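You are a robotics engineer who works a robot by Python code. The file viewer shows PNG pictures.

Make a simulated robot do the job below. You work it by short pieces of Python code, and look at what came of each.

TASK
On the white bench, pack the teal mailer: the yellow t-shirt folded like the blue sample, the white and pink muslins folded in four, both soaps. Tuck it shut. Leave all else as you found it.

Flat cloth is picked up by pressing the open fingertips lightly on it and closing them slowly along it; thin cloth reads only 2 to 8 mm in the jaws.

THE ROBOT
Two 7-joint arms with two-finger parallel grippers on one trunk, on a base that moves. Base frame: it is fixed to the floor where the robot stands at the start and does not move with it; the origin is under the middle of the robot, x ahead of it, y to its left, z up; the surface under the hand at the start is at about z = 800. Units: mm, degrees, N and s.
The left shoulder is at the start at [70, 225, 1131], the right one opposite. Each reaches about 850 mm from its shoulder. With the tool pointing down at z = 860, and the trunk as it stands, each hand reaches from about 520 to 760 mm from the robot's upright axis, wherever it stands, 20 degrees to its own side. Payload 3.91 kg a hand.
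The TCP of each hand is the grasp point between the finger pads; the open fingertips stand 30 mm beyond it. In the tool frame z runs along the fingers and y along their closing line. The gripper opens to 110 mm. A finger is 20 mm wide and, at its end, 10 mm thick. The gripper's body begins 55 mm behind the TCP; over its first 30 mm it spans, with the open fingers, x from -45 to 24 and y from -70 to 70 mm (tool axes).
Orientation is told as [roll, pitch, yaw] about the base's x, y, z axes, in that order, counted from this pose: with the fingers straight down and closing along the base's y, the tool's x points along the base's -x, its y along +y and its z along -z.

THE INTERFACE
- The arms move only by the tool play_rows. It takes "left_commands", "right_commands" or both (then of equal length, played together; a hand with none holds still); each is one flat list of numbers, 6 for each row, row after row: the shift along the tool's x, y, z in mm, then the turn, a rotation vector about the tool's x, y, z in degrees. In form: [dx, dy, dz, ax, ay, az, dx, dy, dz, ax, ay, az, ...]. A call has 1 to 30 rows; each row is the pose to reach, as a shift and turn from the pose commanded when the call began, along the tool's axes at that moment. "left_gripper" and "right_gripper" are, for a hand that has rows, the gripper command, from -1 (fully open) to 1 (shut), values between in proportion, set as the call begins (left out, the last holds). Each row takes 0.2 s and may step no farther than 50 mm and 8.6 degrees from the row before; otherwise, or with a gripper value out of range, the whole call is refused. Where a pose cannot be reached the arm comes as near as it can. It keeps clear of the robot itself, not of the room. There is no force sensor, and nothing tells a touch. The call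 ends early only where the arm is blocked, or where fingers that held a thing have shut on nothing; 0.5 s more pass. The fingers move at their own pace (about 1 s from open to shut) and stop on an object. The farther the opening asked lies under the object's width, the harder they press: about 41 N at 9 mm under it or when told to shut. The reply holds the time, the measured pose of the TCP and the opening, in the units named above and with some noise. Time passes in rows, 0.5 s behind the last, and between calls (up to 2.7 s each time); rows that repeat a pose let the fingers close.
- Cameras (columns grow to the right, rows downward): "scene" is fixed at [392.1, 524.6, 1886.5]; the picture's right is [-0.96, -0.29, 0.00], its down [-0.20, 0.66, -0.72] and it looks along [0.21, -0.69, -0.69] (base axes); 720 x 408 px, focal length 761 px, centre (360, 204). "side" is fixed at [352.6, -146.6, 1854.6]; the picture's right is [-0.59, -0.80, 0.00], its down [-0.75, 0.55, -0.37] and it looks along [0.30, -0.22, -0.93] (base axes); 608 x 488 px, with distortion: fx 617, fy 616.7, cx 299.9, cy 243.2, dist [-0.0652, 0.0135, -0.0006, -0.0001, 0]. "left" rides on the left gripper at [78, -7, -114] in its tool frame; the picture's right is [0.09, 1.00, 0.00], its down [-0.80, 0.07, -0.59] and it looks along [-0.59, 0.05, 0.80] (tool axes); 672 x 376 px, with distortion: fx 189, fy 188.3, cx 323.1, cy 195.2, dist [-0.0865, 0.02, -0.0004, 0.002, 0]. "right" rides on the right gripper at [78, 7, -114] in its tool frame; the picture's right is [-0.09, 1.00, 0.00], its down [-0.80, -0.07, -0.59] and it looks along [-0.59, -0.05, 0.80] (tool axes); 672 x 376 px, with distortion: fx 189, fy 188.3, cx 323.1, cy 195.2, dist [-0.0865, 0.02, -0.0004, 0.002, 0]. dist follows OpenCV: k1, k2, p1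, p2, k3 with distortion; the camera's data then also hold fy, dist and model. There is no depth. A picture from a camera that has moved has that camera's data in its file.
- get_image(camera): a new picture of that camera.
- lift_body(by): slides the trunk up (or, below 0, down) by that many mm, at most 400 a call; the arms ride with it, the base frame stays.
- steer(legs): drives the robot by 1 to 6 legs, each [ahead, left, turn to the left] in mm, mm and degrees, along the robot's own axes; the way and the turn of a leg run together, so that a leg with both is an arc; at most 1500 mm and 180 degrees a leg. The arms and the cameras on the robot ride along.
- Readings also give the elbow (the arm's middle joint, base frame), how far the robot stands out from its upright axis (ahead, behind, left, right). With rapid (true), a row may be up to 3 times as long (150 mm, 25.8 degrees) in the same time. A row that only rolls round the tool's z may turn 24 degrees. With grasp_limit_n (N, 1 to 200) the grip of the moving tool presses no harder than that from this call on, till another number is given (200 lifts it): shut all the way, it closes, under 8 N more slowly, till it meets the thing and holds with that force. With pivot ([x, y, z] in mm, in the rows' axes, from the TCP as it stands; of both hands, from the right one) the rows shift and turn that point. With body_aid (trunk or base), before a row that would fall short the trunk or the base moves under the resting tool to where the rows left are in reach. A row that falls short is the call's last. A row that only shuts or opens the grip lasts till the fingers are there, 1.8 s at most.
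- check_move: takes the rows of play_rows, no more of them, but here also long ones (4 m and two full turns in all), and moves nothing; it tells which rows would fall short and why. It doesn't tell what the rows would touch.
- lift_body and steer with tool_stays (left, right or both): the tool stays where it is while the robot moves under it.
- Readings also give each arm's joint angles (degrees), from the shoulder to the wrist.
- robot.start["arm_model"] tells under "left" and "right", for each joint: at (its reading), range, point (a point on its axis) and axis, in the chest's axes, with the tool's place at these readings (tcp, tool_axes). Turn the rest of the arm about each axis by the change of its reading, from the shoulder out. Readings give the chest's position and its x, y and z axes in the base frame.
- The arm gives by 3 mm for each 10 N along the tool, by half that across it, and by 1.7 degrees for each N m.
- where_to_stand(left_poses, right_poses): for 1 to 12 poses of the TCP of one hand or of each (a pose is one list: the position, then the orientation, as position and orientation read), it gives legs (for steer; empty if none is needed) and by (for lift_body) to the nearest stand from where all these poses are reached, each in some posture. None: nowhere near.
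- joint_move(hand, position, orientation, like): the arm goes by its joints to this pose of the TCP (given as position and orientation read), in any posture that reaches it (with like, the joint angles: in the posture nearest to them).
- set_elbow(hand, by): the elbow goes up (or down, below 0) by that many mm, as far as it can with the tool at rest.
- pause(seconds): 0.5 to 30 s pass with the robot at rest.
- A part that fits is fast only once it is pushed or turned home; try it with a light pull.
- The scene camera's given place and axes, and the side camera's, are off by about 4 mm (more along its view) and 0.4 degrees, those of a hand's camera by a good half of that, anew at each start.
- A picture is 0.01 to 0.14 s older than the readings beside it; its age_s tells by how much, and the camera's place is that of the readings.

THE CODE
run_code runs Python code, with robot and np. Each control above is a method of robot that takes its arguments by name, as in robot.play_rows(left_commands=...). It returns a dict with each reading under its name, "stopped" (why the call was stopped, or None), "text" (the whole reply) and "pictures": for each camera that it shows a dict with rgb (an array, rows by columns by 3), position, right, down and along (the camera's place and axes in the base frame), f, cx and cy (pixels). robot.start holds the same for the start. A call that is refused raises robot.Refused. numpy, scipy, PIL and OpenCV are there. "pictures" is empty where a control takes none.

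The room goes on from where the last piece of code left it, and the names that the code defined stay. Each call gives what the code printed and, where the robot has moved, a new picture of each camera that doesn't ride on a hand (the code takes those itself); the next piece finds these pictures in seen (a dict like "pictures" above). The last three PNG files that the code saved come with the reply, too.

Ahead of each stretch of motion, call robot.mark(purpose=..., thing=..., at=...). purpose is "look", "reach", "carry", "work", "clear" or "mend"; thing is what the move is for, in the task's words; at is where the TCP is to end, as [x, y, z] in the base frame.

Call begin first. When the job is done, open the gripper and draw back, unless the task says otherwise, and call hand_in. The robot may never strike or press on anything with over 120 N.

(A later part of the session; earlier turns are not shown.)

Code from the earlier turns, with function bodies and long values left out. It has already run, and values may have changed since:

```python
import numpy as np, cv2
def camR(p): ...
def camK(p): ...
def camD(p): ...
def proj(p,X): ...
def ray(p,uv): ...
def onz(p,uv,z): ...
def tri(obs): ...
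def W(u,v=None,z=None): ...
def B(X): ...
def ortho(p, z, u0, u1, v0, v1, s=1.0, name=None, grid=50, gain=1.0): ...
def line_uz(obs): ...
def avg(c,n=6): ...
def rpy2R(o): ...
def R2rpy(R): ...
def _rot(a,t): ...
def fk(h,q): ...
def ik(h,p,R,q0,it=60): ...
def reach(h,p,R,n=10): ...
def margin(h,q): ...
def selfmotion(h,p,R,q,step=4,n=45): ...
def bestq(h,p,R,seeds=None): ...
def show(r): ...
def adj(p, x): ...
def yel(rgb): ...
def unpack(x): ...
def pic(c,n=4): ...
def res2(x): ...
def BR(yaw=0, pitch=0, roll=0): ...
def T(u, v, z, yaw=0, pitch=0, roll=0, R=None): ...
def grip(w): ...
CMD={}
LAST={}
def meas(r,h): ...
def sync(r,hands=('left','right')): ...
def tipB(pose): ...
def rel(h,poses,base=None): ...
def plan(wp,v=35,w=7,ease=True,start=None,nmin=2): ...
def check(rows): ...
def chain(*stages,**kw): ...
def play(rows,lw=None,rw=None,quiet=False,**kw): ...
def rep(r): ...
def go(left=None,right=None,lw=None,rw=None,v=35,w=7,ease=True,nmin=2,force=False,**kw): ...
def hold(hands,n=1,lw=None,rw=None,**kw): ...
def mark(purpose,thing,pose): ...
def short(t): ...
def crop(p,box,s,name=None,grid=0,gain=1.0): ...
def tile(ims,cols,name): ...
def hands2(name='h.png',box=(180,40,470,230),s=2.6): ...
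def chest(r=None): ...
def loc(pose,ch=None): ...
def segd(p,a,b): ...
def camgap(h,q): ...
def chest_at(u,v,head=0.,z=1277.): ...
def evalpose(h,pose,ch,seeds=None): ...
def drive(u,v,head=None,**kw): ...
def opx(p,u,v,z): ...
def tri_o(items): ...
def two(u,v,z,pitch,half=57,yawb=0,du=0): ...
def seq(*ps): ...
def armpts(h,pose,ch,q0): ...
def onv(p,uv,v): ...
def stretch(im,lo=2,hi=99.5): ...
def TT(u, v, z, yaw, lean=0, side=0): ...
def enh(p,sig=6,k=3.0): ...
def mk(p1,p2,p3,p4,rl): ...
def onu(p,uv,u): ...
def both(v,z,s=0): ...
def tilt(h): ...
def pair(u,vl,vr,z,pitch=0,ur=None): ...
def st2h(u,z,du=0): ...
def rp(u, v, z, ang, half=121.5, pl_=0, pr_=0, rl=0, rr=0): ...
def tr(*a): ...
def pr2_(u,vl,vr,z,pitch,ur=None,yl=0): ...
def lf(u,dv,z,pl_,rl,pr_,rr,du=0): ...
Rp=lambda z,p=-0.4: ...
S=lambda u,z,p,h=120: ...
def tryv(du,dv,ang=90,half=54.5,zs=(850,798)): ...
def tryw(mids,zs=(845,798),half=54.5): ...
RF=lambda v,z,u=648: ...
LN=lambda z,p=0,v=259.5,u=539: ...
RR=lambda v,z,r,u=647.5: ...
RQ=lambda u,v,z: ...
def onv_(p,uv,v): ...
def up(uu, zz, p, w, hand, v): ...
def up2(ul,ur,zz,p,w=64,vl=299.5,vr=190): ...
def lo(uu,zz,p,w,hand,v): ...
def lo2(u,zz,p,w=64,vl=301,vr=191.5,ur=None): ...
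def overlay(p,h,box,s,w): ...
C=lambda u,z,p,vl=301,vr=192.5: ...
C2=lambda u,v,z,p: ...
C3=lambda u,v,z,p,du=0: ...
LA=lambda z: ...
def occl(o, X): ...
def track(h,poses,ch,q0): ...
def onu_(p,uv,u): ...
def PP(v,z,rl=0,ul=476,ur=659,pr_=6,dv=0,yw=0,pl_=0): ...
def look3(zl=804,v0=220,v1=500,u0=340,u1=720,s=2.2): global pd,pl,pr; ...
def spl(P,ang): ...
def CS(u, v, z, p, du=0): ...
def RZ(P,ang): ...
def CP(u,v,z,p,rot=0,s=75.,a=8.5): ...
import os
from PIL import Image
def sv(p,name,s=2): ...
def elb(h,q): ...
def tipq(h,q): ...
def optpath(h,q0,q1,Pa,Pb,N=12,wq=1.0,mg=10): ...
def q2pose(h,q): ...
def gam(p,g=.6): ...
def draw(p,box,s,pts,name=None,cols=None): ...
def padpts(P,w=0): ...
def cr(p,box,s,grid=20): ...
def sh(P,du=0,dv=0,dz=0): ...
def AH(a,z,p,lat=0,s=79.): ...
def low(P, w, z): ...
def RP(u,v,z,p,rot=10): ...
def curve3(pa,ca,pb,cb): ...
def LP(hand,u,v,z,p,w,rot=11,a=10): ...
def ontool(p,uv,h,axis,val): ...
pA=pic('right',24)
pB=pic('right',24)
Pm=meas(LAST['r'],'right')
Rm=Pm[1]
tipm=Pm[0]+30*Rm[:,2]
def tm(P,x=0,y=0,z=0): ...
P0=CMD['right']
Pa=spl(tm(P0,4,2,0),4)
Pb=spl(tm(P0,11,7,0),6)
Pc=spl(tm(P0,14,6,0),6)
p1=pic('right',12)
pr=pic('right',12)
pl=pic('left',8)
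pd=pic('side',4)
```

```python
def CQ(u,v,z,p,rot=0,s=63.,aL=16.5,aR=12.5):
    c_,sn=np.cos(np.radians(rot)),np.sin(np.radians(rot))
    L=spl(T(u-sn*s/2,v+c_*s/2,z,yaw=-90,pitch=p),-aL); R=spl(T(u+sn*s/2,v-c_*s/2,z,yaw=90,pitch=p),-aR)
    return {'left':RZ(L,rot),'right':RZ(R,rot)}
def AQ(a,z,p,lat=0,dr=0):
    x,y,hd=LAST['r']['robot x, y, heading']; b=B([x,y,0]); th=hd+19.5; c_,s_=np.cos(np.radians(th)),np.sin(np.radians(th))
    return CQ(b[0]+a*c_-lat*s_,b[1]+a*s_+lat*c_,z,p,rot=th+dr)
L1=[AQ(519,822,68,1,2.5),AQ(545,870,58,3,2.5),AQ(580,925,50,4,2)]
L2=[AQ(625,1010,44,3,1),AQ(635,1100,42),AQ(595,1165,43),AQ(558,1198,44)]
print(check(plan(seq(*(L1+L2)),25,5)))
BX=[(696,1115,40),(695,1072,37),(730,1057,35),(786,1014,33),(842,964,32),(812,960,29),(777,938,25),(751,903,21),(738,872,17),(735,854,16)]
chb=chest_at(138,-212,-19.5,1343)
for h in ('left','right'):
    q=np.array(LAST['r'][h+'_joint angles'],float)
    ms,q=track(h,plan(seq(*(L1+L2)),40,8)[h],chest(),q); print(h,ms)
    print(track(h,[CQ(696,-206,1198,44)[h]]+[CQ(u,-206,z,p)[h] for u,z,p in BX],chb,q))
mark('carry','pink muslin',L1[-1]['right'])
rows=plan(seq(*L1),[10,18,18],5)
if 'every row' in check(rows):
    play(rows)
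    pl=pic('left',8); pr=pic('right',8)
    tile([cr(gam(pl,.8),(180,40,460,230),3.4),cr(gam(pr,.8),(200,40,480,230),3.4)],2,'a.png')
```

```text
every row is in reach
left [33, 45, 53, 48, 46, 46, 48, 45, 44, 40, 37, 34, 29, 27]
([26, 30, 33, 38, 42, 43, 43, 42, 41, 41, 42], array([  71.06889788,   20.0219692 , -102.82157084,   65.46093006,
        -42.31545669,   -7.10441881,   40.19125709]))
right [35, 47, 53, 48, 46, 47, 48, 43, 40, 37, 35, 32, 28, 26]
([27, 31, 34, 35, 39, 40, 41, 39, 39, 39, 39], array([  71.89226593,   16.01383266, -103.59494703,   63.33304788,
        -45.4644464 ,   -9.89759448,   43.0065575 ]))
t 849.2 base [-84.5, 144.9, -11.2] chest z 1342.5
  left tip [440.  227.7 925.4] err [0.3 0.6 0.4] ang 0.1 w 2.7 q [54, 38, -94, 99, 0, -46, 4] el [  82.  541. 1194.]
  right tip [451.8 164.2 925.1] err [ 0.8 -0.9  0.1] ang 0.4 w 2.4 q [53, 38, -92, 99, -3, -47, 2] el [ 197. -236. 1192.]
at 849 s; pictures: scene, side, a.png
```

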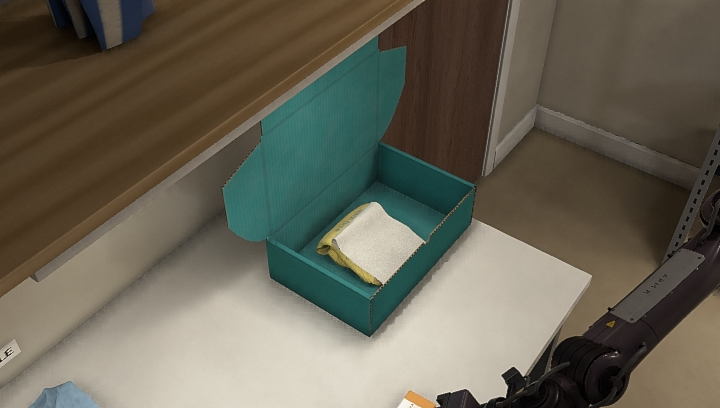

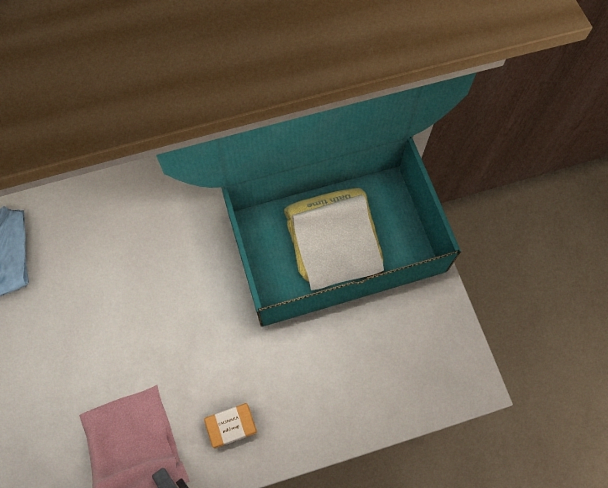

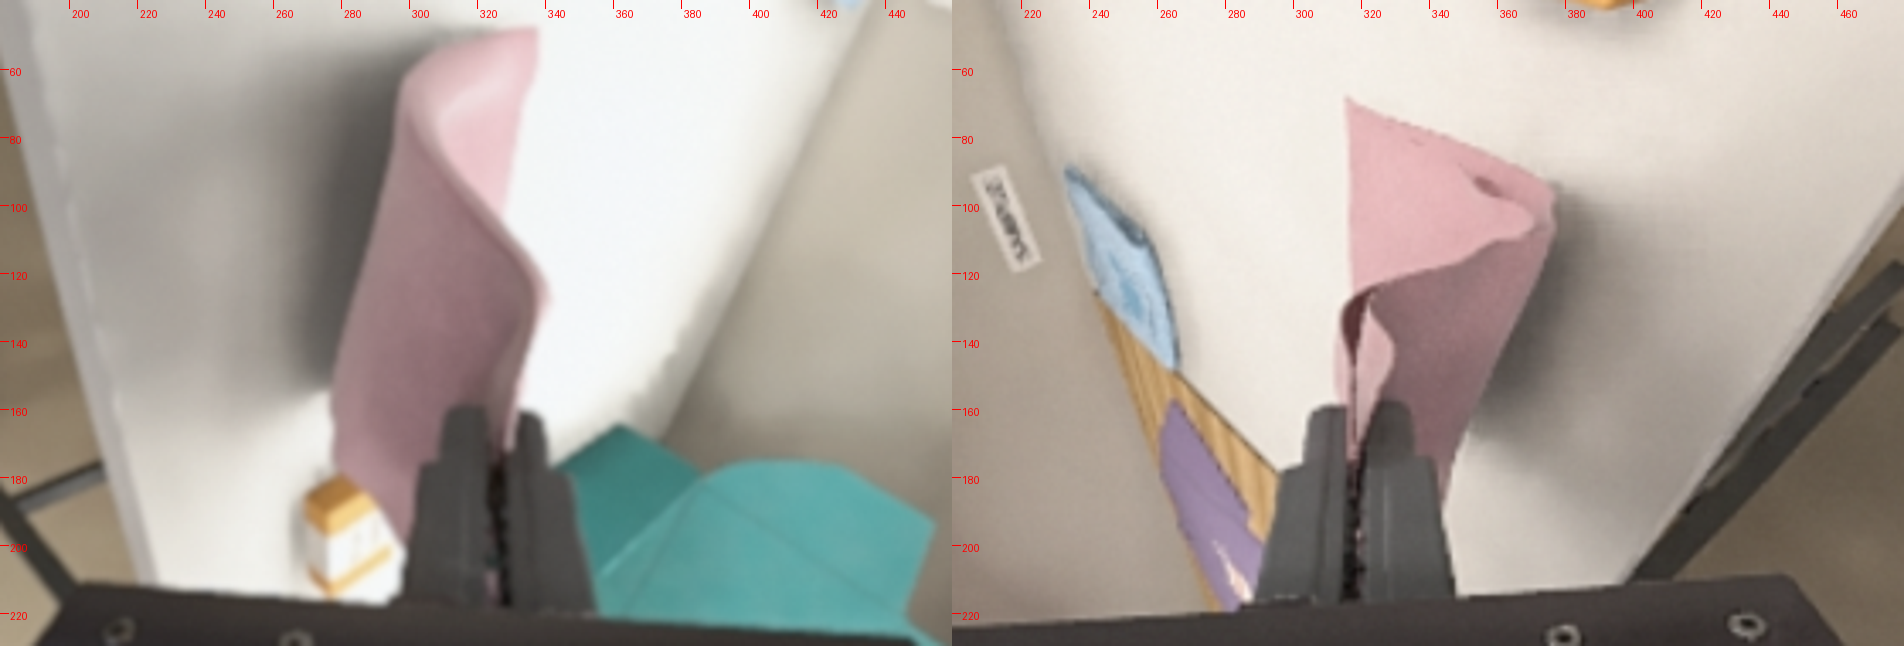

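```python
mark('carry','pink muslin',CQ(696,-203,1198,44)['right'])
rows=plan(seq(*L2),30,5)
assert 'every row' in check(rows)
play(rows)
r=drive(138,-210,-19.5)
pl=pic('left',8); pr=pic('right',8); ps=pic('scene',4); pd=pic('side',4)
tile([cr(gam(pl,.8),(140,20,460,260),3),cr(gam(pr,.8),(220,20,540,260),3)],2,'a.png')
```

```text
t 853.1 base [-84.5, 144.8, -11.2] chest z 1343.6
  left tip [ 418.1  220.7 1198.9] err [-1.5  0.6  0.9] ang 0.3 w 2.7 q [85, 36, -69, 116, -78, -33, 64] el [ 134.  544. 1330.]
  right tip [ 428.   158.5 1198.9] err [-0.7  0.7  0.9] ang 0.3 w 2.4 q [88, 34, -71, 115, -83, -34, 68] el [ 253. -213. 1341.]
base uv [ 141.2 -199.3] heading -19.6
t 856.3 base [66.6, -235.0, -19.6] chest z 1343.6
  left tip [ 697.8 -170.7 1198.3] err [0. 0. 0.] ang 0.0 w 2.6 q [85, 36, -69, 116, -78, -33, 64] el [ 464.  191. 1330.]
  right tip [ 698.3 -233.6 1198.3] err [0. 0. 0.] ang 0.0 w 2.4 q [88, 34, -71, 115, -83, -34, 68] el [ 470. -576. 1340.]
at 857 s; pictures: scene, side, a.png
```

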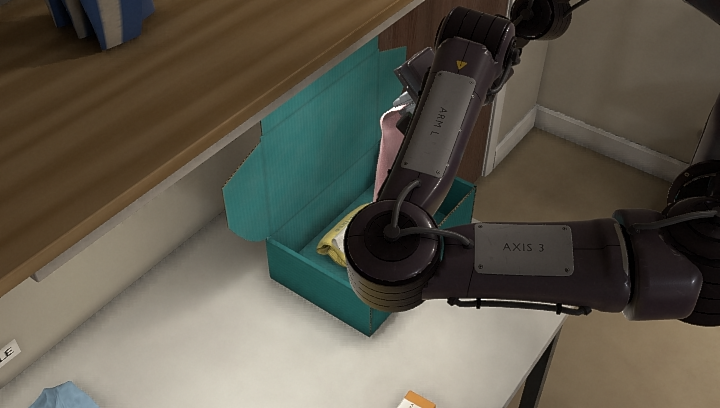

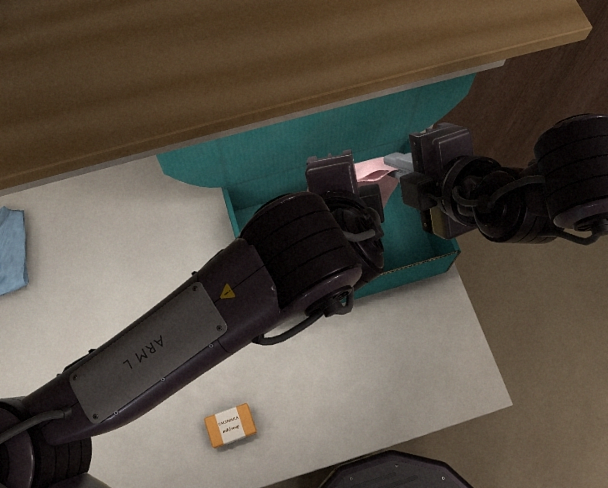

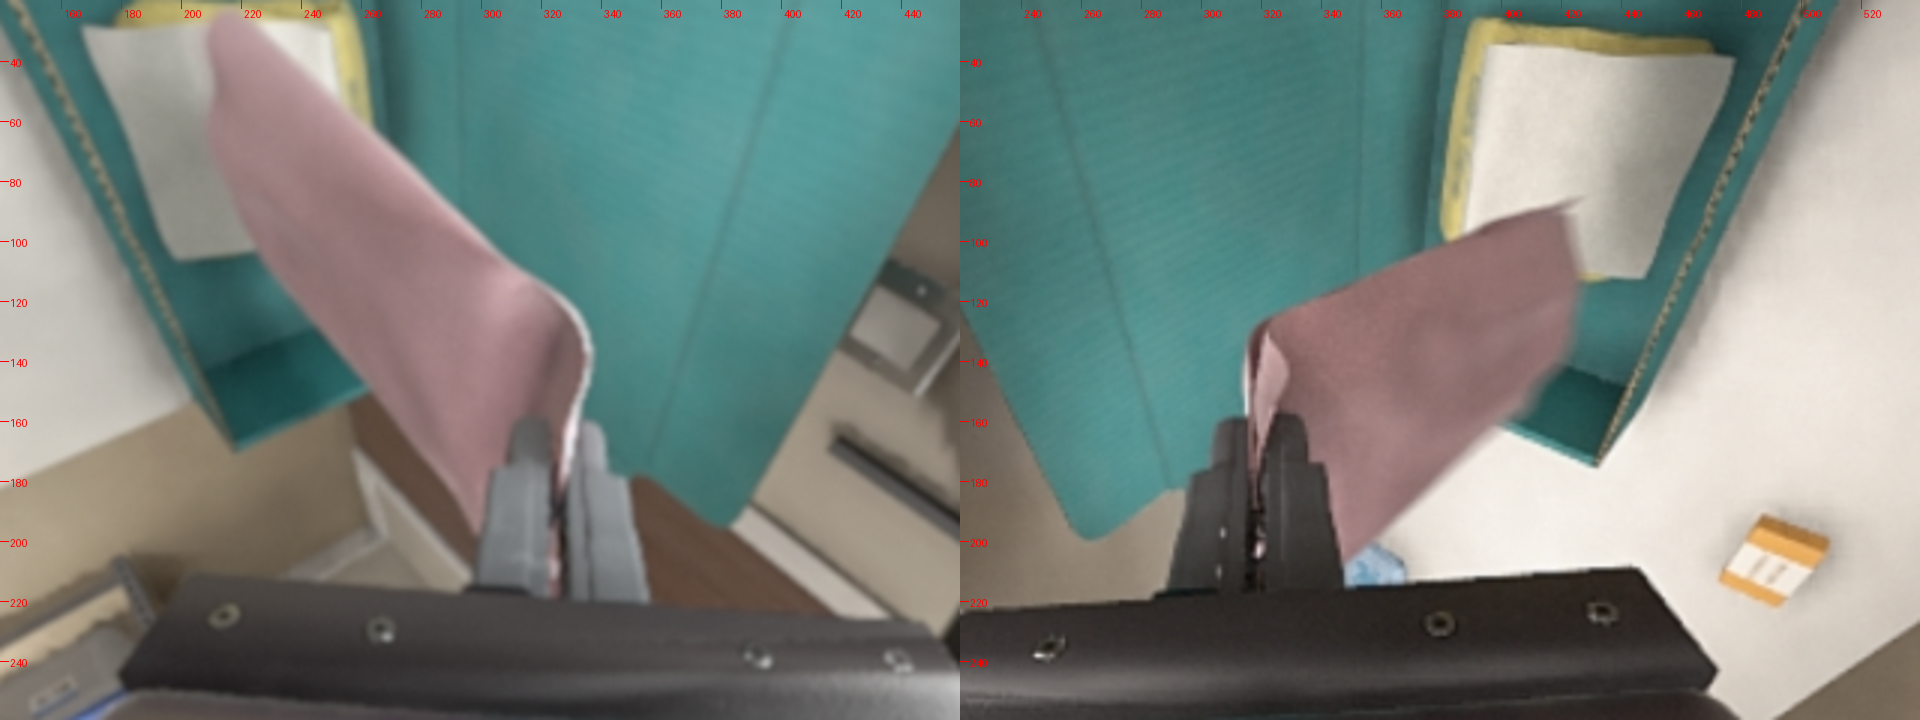

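```python
pl=pic('left',8); pr=pic('right',8); ps=pic('scene',4)
tile([cr(gam(pl,.8),(150,0,350,200),4.5),cr(gam(pr,.8),(300,20,500,220),4.5)],2,'a.png')
print(LAST['r']['t'])
```

```text
856.3
at 858 s; pictures: a.png
```

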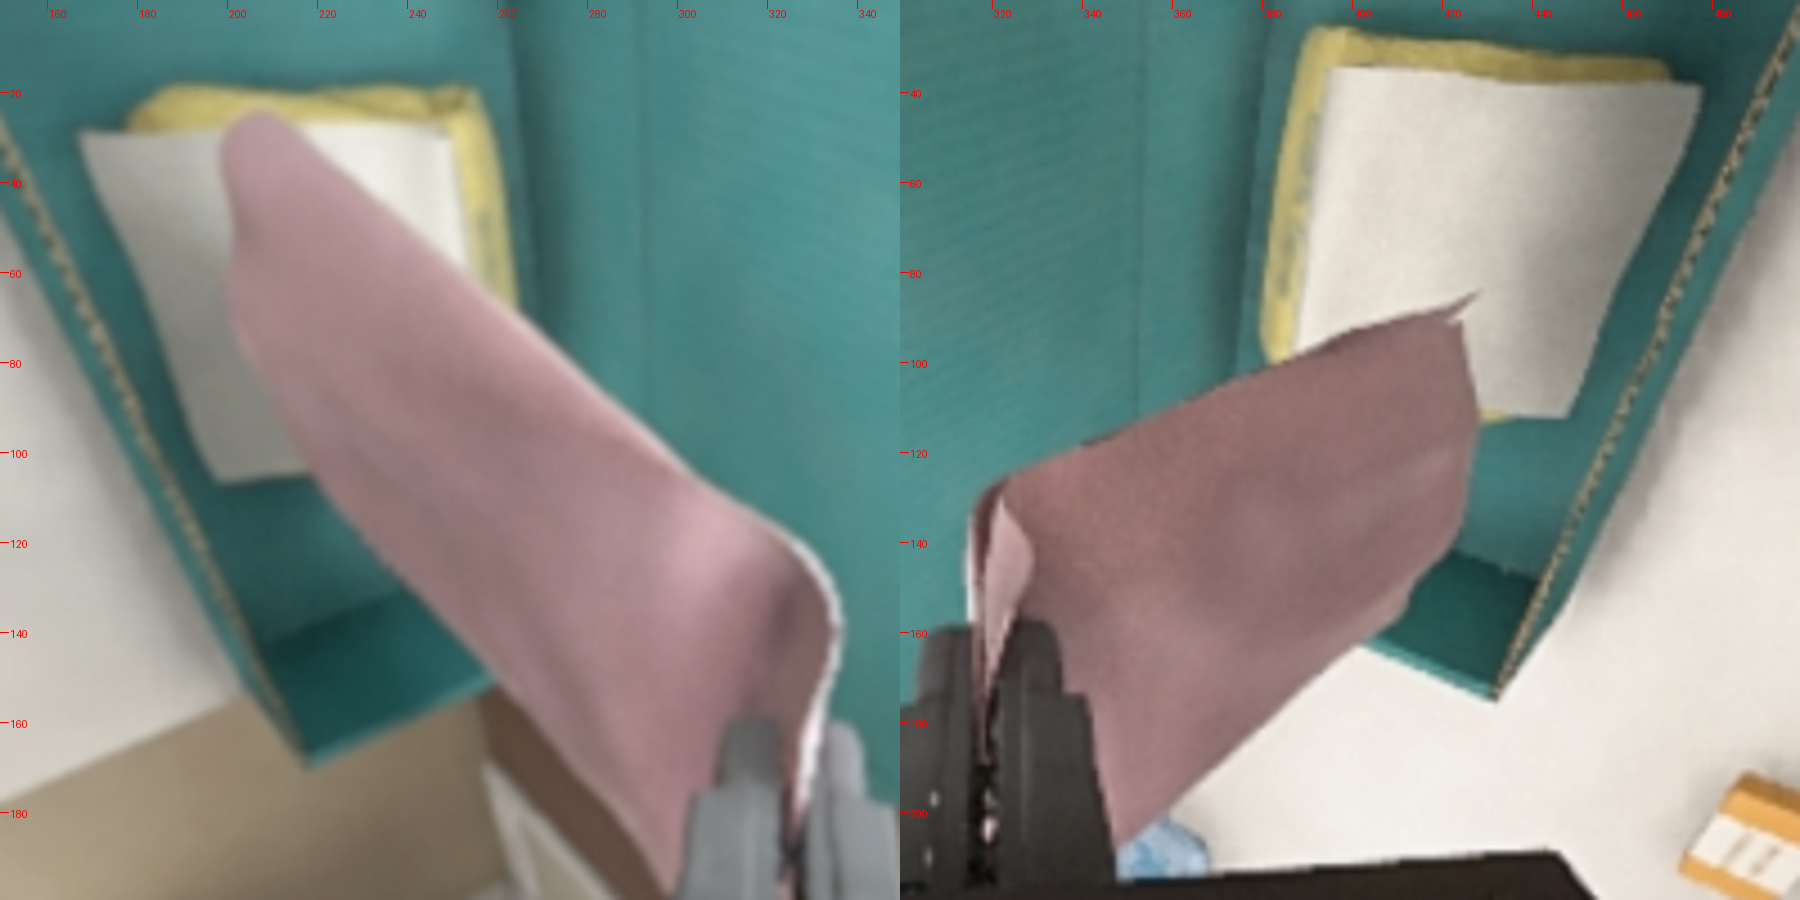

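```python
for uv in [(205,25),(200,35),(201,68),(210,90),(220,105)]:
    print('L',uv,[B(onz(pl,uv,z)).round().tolist() for z in (940,950,960)])
for uv in [(428,84),(424,91),(428,112),(423,138),(411,155)]:
    print('R',uv,[B(onz(pr,uv,z)).round().tolist() for z in (940,950,960)])
tr((pl,(205,25)),(pr,(411,155))); tr((pl,(201,30)),(pr,(423,138))); tr((pl,(216,100)),(pr,(424,91)))
print('white'); tr((pl,(167,29)),(pr,(448,112))); tr((pl,(198,106)),(pr,(478,39)))
```

```text
L (205, 25) [[715.0, -114.0, 940.0], [712.0, -112.0, 950.0], [709.0, -110.0, 960.0]]
L (200, 35) [[704.0, -123.0, 940.0], [702.0, -121.0, 950.0], [699.0, -119.0, 960.0]]
L (201, 68) [[691.0, -161.0, 940.0], [689.0, -158.0, 950.0], [686.0, -155.0, 960.0]]
L (210, 90) [[693.0, -194.0, 940.0], [690.0, -189.0, 950.0], [688.0, -185.0, 960.0]]
L (220, 105) [[700.0, -221.0, 940.0], [698.0, -216.0, 950.0], [695.0, -211.0, 960.0]]
R (428, 84) [[708.0, -228.0, 940.0], [705.0, -231.0, 950.0], [702.0, -235.0, 960.0]]
R (424, 91) [[711.0, -217.0, 940.0], [708.0, -220.0, 950.0], [705.0, -224.0, 960.0]]
R (428, 112) [[695.0, -185.0, 940.0], [692.0, -190.0, 950.0], [690.0, -194.0, 960.0]]
R (423, 138) [[689.0, -136.0, 940.0], [687.0, -142.0, 950.0], [685.0, -148.0, 960.0]]
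R (411, 155) [[701.0, -91.0, 940.0], [699.0, -98.0, 950.0], [696.0, -106.0, 960.0]]
[ 700. -109.  966.] [6.1, 6.1] from hand 264
[ 704. -122.  920.] [9.2, 9.2] from hand 300
[ 705. -215.  935.] [7.1, 7.1] from hand 264
white
[ 689. -138.  811.] [1.6, 1.6] from hand 399
[ 685. -271.  817.] [0.8, 0.8] from hand 383
at 858 s; pictures: none, as the robot has not moved
```

```python
def CK(u,v,z,p,k=8.,s=63.,kk=.6):
    f=np.array([np.sin(np.radians(p)),0,-np.cos(np.radians(p))]); d=f*s/2*np.sin(np.radians(k))+np.array([0,s/2*np.cos(np.radians(k)),0])
    X=np.array([u,v,z],float)
    return {'left':spl(T(*(X+d),yaw=-90,pitch=p),-(16.5+kk*k)),'right':spl(T(*(X-d),yaw=90,pitch=p),-(12.5-kk*k))}
print(check(plan(seq(*[CK(u,-200,z,p) for u,z,p in BX]),25,5)))
P=CK(696,-200,1105,40)
mark('carry','pink muslin',CK(735,-200,854,16)['right'])
go(**seq(P),v=22)
pl=pic('left',8); pr=pic('right',8)
tile([cr(gam(pl,.8),(150,0,350,200),4.5),cr(gam(pr,.8),(300,0,500,200),4.5)],2,'b.png')
```

```text
every row is in reach
t 860.2 base [66.6, -234.9, -19.5] chest z 1343.5
  left tip [ 699.7 -167.6 1101.1] err [ 0.9  1.3 -0.5] ang 0.1 w 2.7 q [74, 43, -76, 114, -56, -34, 46] el [ 436.  220. 1284.]
  right tip [ 693.8 -230.3 1107.7] err [ 0.6  0.9 -0.7] ang 0.1 w 2.4 q [94, 31, -93, 112, -71, -35, 73] el [ 479. -559. 1359.]
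at 860 s; pictures: scene, side, b.png
```

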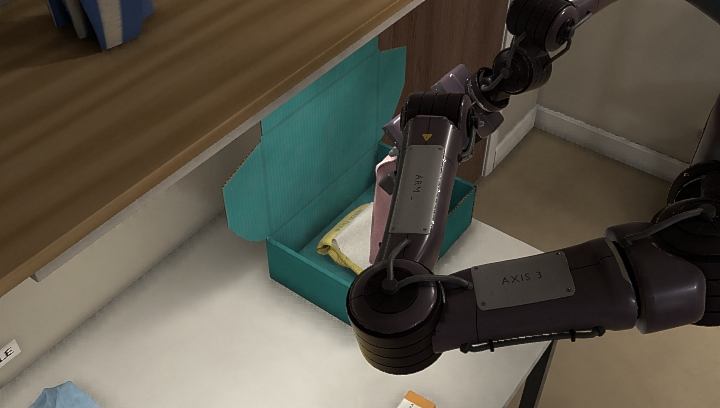

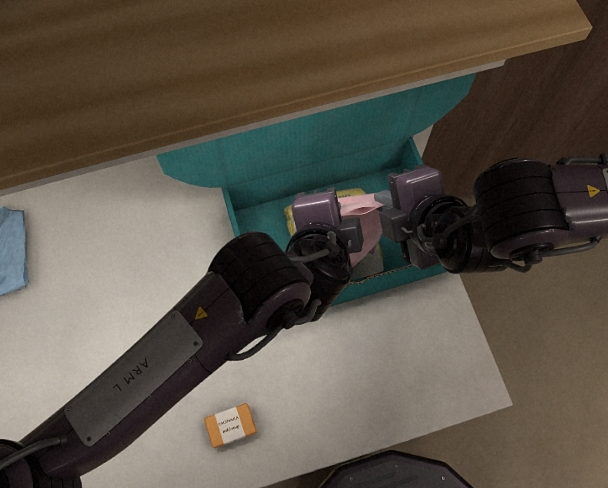

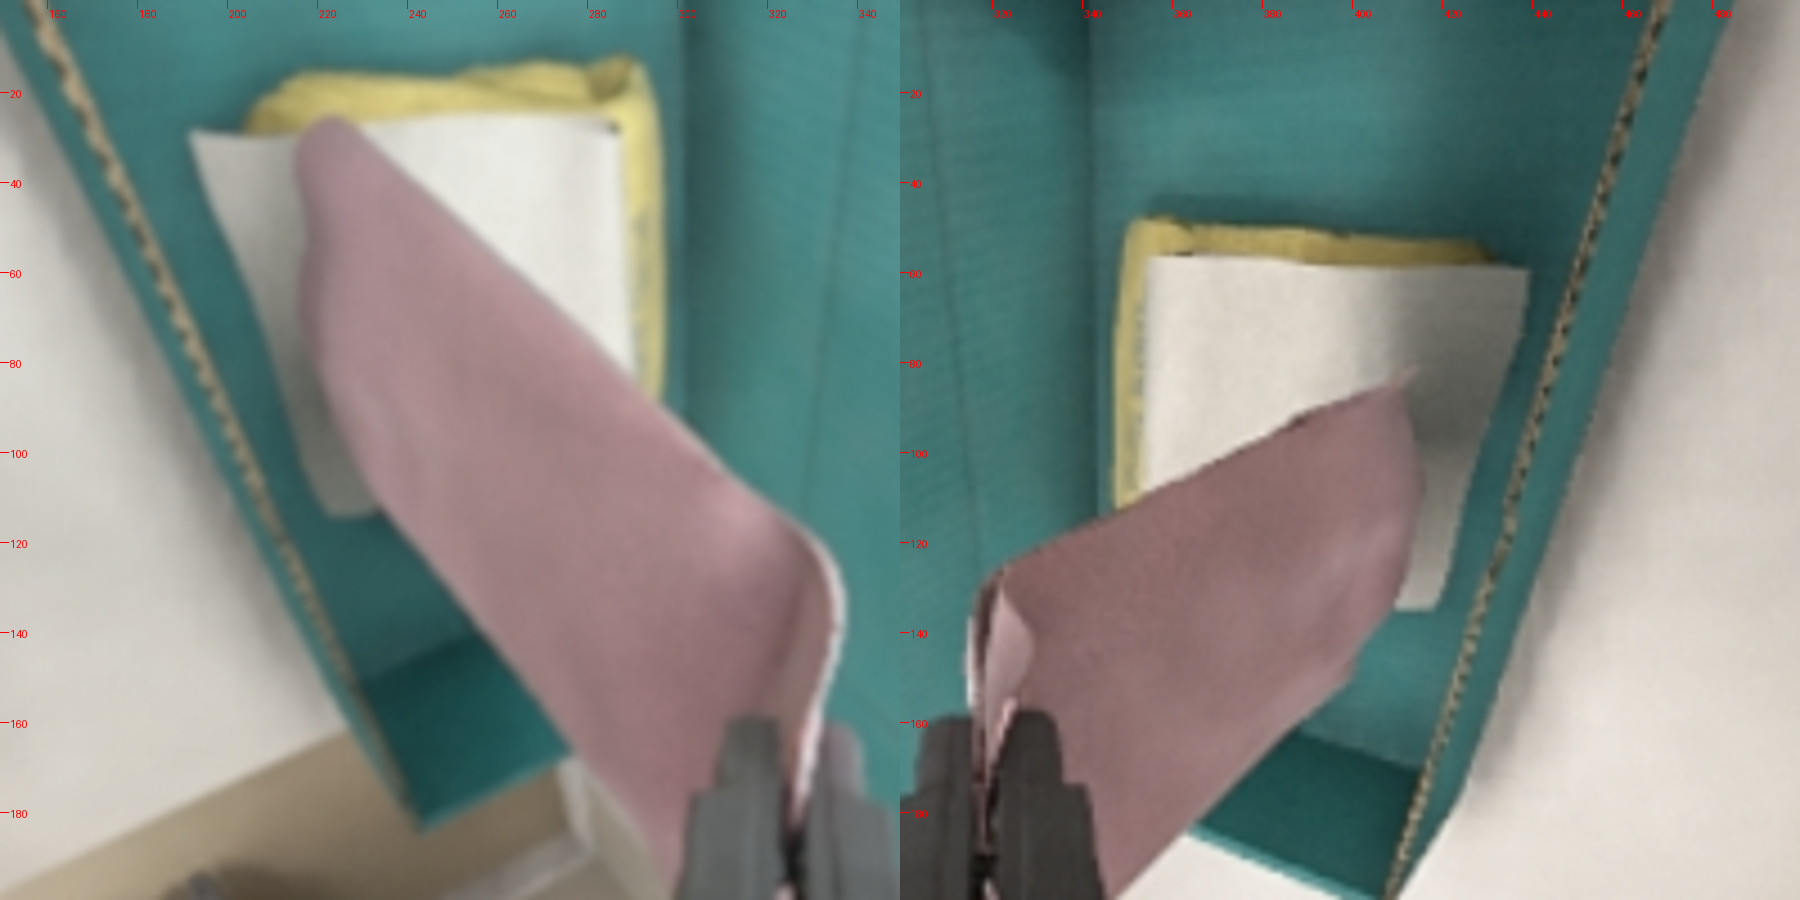

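```python
pl=pic('left',6); pr=pic('right',6); ps=pic('scene',6)
for uv in [(224,25),(215,35),(217,68),(222,88),(233,107)]:
    print('L',uv,[B(onz(pl,uv,z)).round().tolist() for z in (845,855,865)])
for uv in [(414,81),(410,87),(416,108),(409,135),(400,150)]:
    print('R',uv,[B(onz(pr,uv,z)).round().tolist() for z in (845,855,865)])
tile([cr(gam(pl,.8),(170,0,350,200),4),cr(gam(pr,.8),(300,0,480,200),4),cr(ps,(330,140,450,290),4)],3,'/tmp/y.png')
im=Image.open('/tmp/y.png'); im.crop((0,0,1960,im.height)).save('a.png'); os.remove('/tmp/y.png')
```

```text
L (224, 25) [[726.0, -129.0, 845.0], [723.0, -127.0, 855.0], [720.0, -124.0, 865.0]]
L (215, 35) [[710.0, -138.0, 845.0], [707.0, -135.0, 855.0], [705.0, -132.0, 865.0]]
L (217, 68) [[698.0, -178.0, 845.0], [696.0, -174.0, 855.0], [694.0, -170.0, 865.0]]
L (222, 88) [[695.0, -209.0, 845.0], [693.0, -204.0, 855.0], [691.0, -199.0, 865.0]]
L (233, 107) [[703.0, -246.0, 845.0], [700.0, -240.0, 855.0], [698.0, -234.0, 865.0]]
R (414, 81) [[709.0, -243.0, 845.0], [706.0, -246.0, 855.0], [703.0, -248.0, 865.0]]
R (410, 87) [[713.0, -233.0, 845.0], [710.0, -236.0, 855.0], [707.0, -239.0, 865.0]]
R (416, 108) [[696.0, -201.0, 845.0], [693.0, -205.0, 855.0], [691.0, -208.0, 865.0]]
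R (409, 135) [[697.0, -149.0, 845.0], [695.0, -154.0, 855.0], [692.0, -159.0, 865.0]]
R (400, 150) [[709.0, -112.0, 845.0], [706.0, -118.0, 855.0], [703.0, -124.0, 865.0]]
at 860 s; pictures: a.png
```

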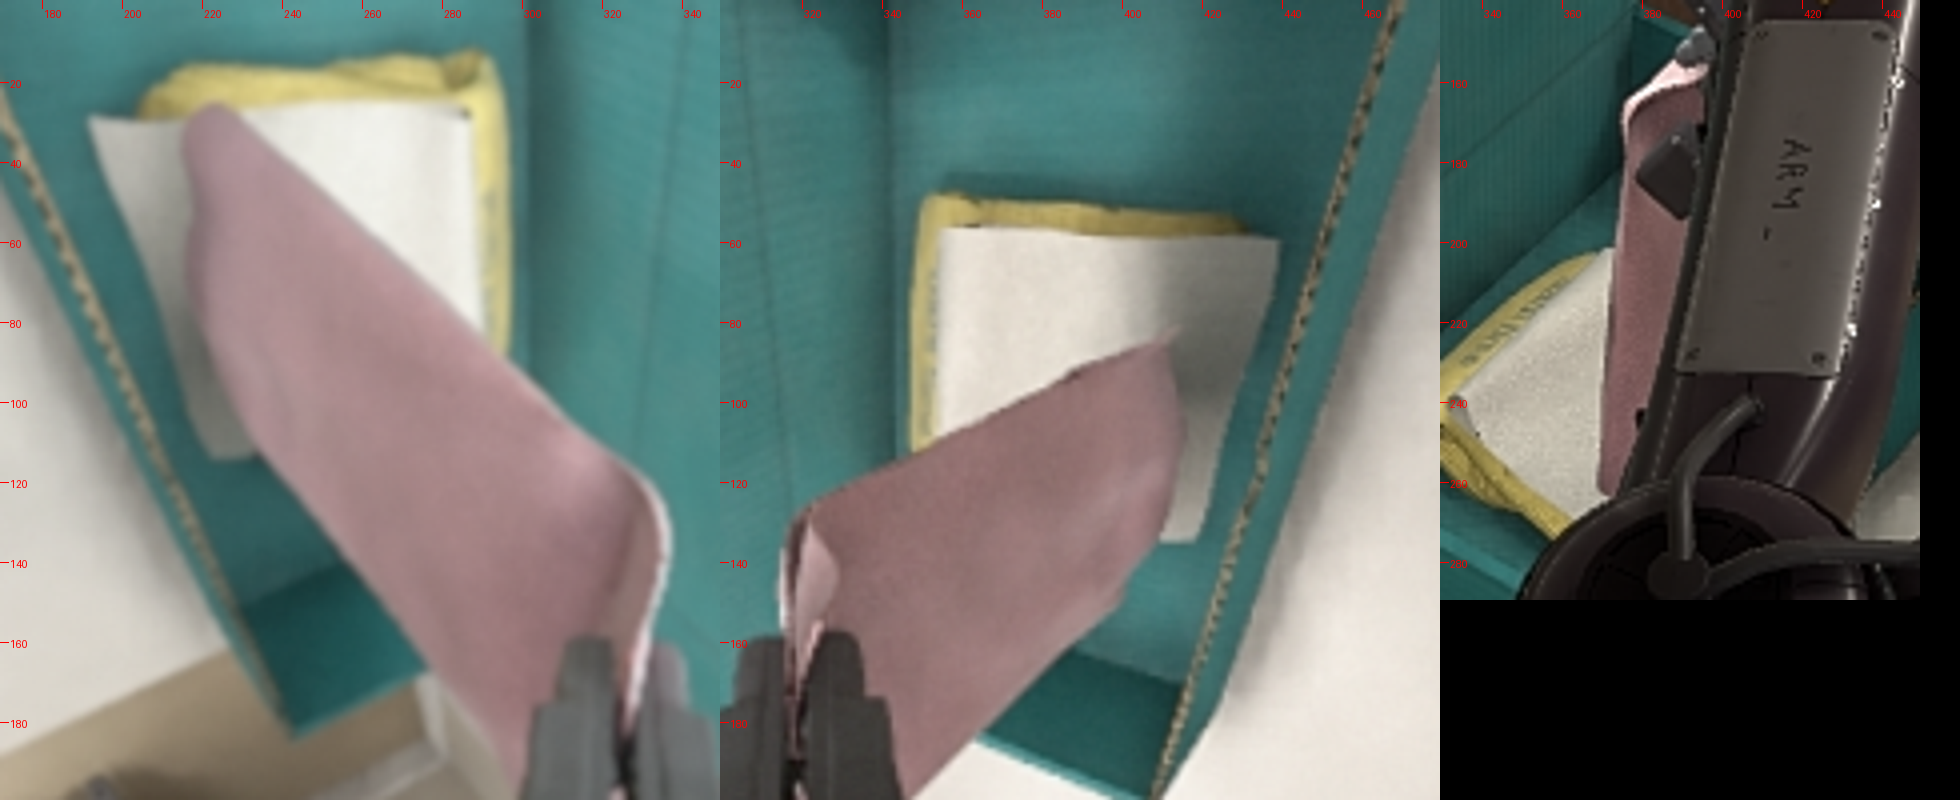

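```python
A=[CK(691,-213,1072,37,k=11),CK(700,-213,1056,36,k=11),CK(742,-212,1037,35,k=11)]
B2=[CK(795,-211,1003,33,k=10),CK(842,-210,964,32,k=9)]
print(check(plan(seq(*(A+B2)),20,5)))
go(**seq(*A),v=[14,8,14])
pl=pic('left',6); pr=pic('right',6)
tile([cr(gam(pl,.8),(130,0,350,200),4.4),cr(gam(pr,.8),(300,0,520,200),4.4)],2,'b.png')
```

```text
every row is in reach
t 862.7 base [66.6, -234.9, -19.5] chest z 1344.5
  left tip [ 746.  -180.3 1032. ] err [ 0.6  0.8 -0.1] ang 0.3 w 2.7 q [70, 37, -80, 98, -46, -27, 35] el [ 448.  193. 1260.]
  right tip [ 738.8 -242.8 1041.3] err [ 0.3  0.2 -0.6] ang 0.2 w 2.4 q [88, 29, -98, 98, -61, -33, 61] el [ 485. -549. 1335.]
at 863 s; pictures: scene, side, b.png
```

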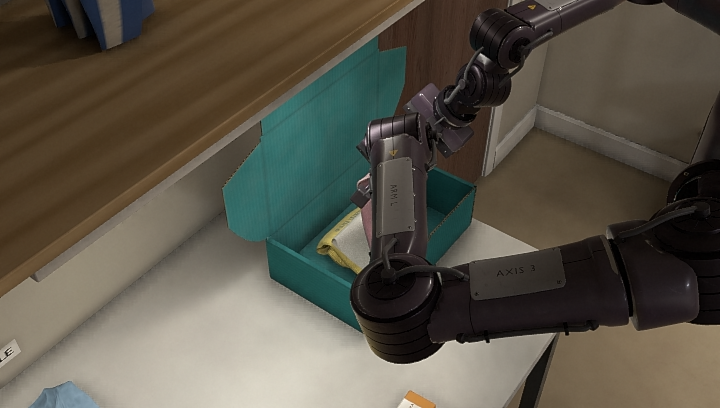

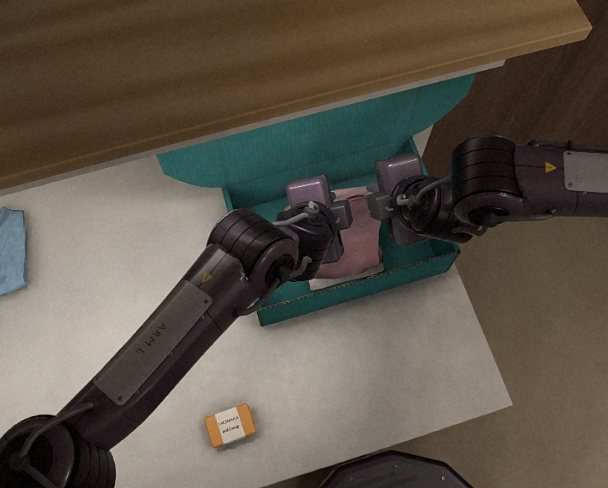

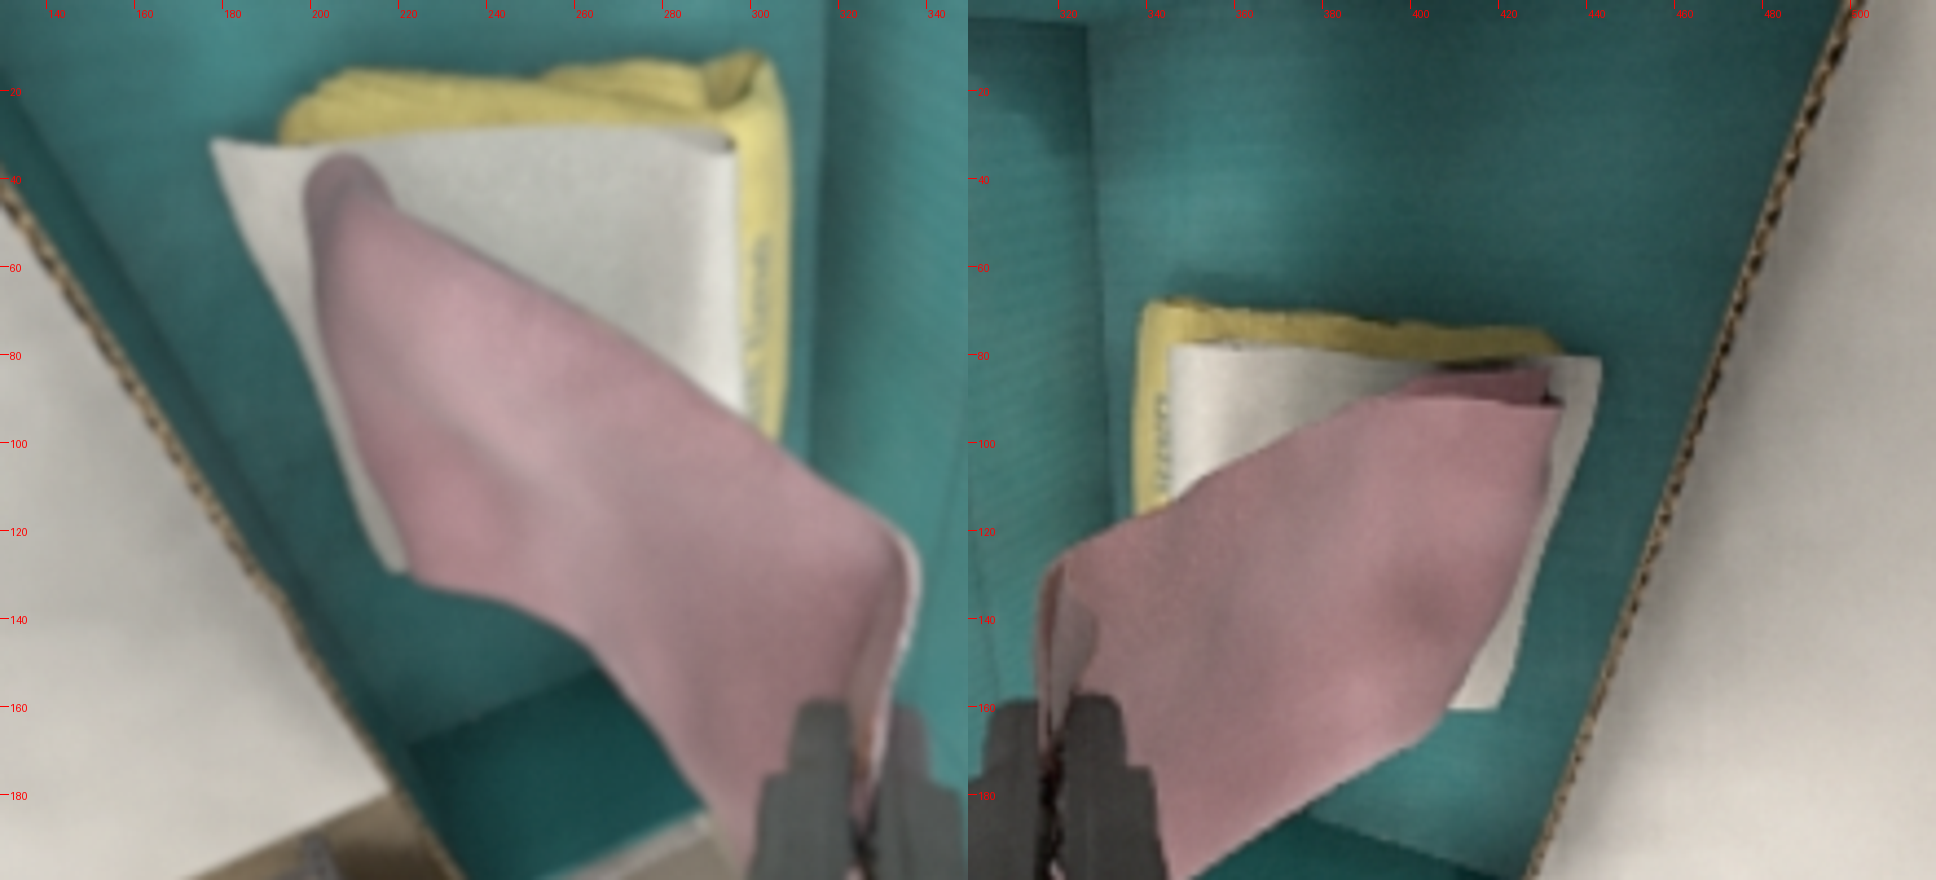

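```python
B2=[CK(795,-211,1003,33,k=10),CK(845,-210,962,32,k=9)]
go(**seq(*B2),v=18)
pl=pic('left',6); pr=pic('right',6); pd=pic('side',4)
tile([cr(gam(pl,.8),(110,20,350,220),4),cr(gam(pr,.8),(300,20,540,220),4)],2,'a.png')
tile([ortho(q,832,660,900,-320,-90,2.8,grid=20) for q in (pl,pr,pd)],3,'b.png')
```

```text
t 865.4 base [66.6, -234.9, -19.5] chest z 1344.5
  left tip [ 848.9 -178.2  958.1] err [1.3 0.7 0.3] ang 0.4 w 2.7 q [69, 20, -83, 61, -40, -14, 20] el [ 482.  113. 1243.]
  right tip [ 843.4 -241.1  966.2] err [1.1 0.  0.1] ang 0.3 w 2.4 q [81, 16, -101, 64, -46, -20, 40] el [ 501. -488. 1297.]
at 865 s; pictures: scene, side, a.png, b.png
```

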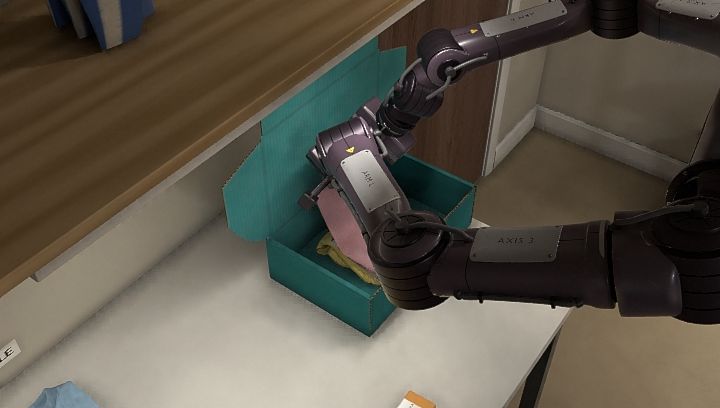

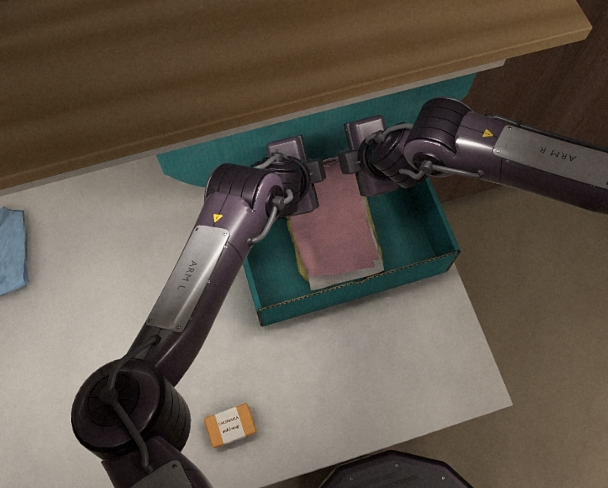

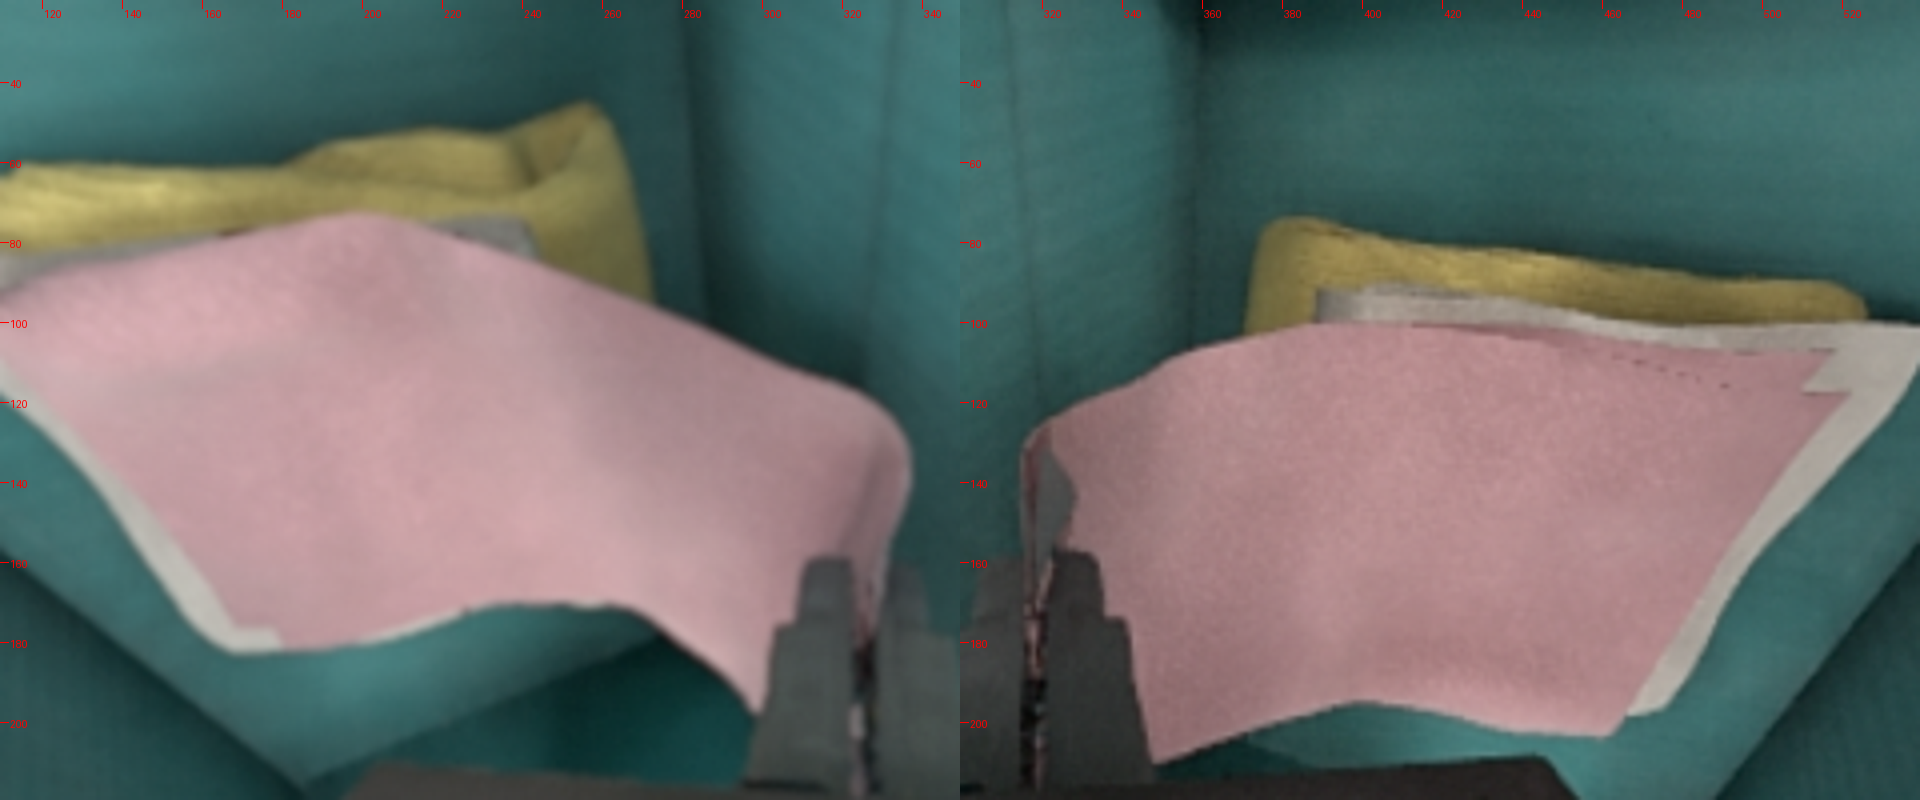

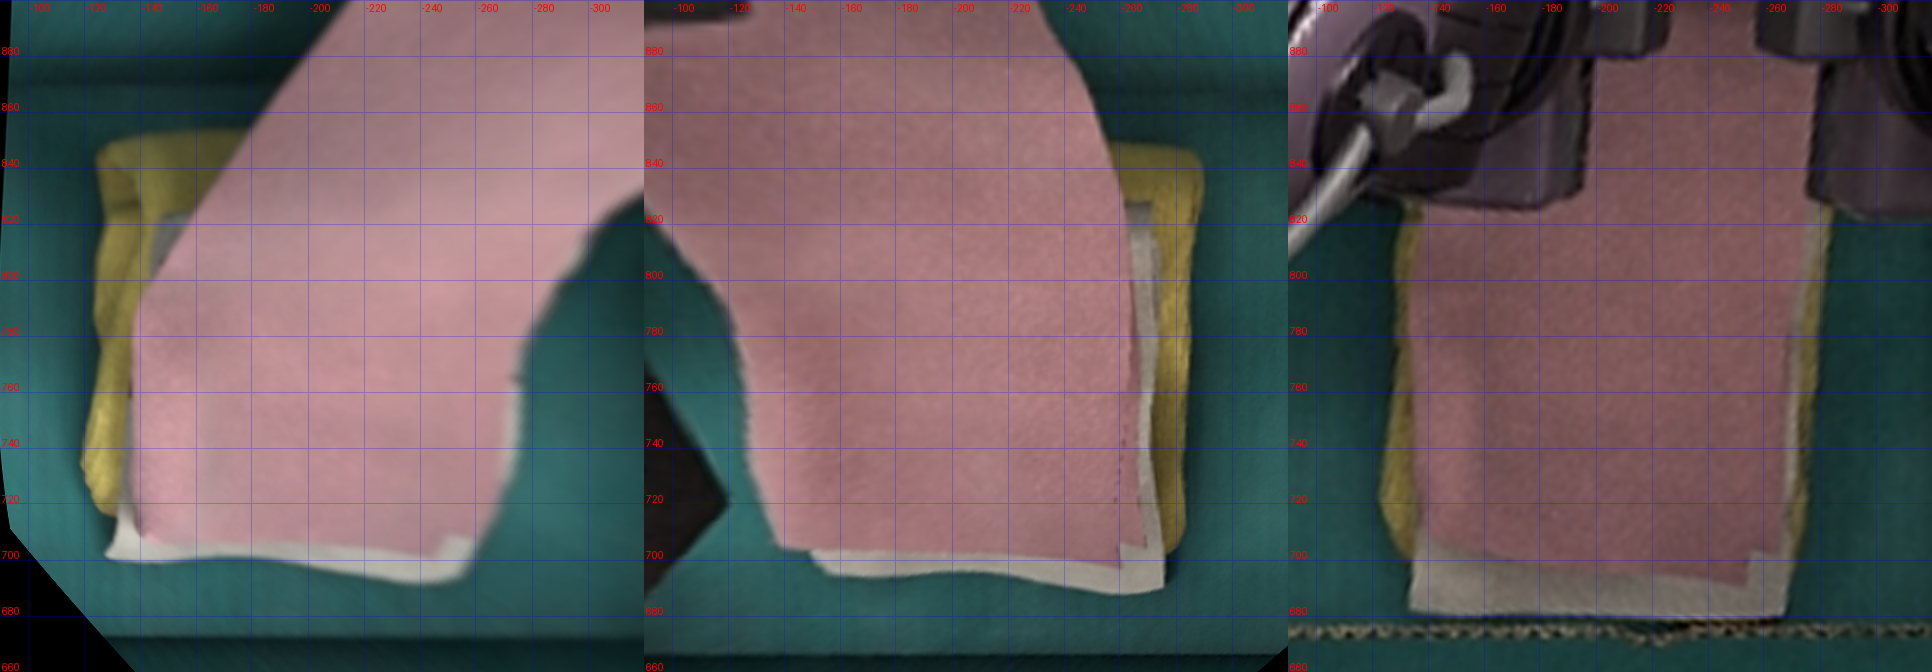

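```python
C=[CK(814,-206,960,29,k=7),CK(779,-201,938,25,k=5),CK(753,-197,905,21,k=4)]
mark('work','pink muslin',CK(737,-194,856,16,k=3)['right'])
go(**seq(*C),v=15)
pl=pic('left',6); pr=pic('right',6); pd=pic('side',4)
tile([cr(gam(pl,.8),(190,40,430,220),4),cr(gam(pr,.8),(220,40,460,220),4)],2,'a.png')
tile([ortho(q,845,660,900,-320,-90,2.8,grid=20) for q in (pl,pr,pd)],3,'b.png')
```

```text
t 867.6 base [66.6, -234.9, -19.5] chest z 1344.5
  left tip [ 754.4 -164.4  902.5] err [ 0.6  1.2 -0.5] ang 0.2 w 2.6 q [64, 26, -84, 73, -48, -18, 30] el [ 463.  142. 1225.]
  right tip [ 753.  -227.8  906.9] err [ 0.7  0.6 -0.2] ang 0.2 w 2.4 q [76, 20, -100, 73, -50, -18, 46] el [ 491. -507. 1271.]
at 868 s; pictures: scene, side, a.png, b.png
```

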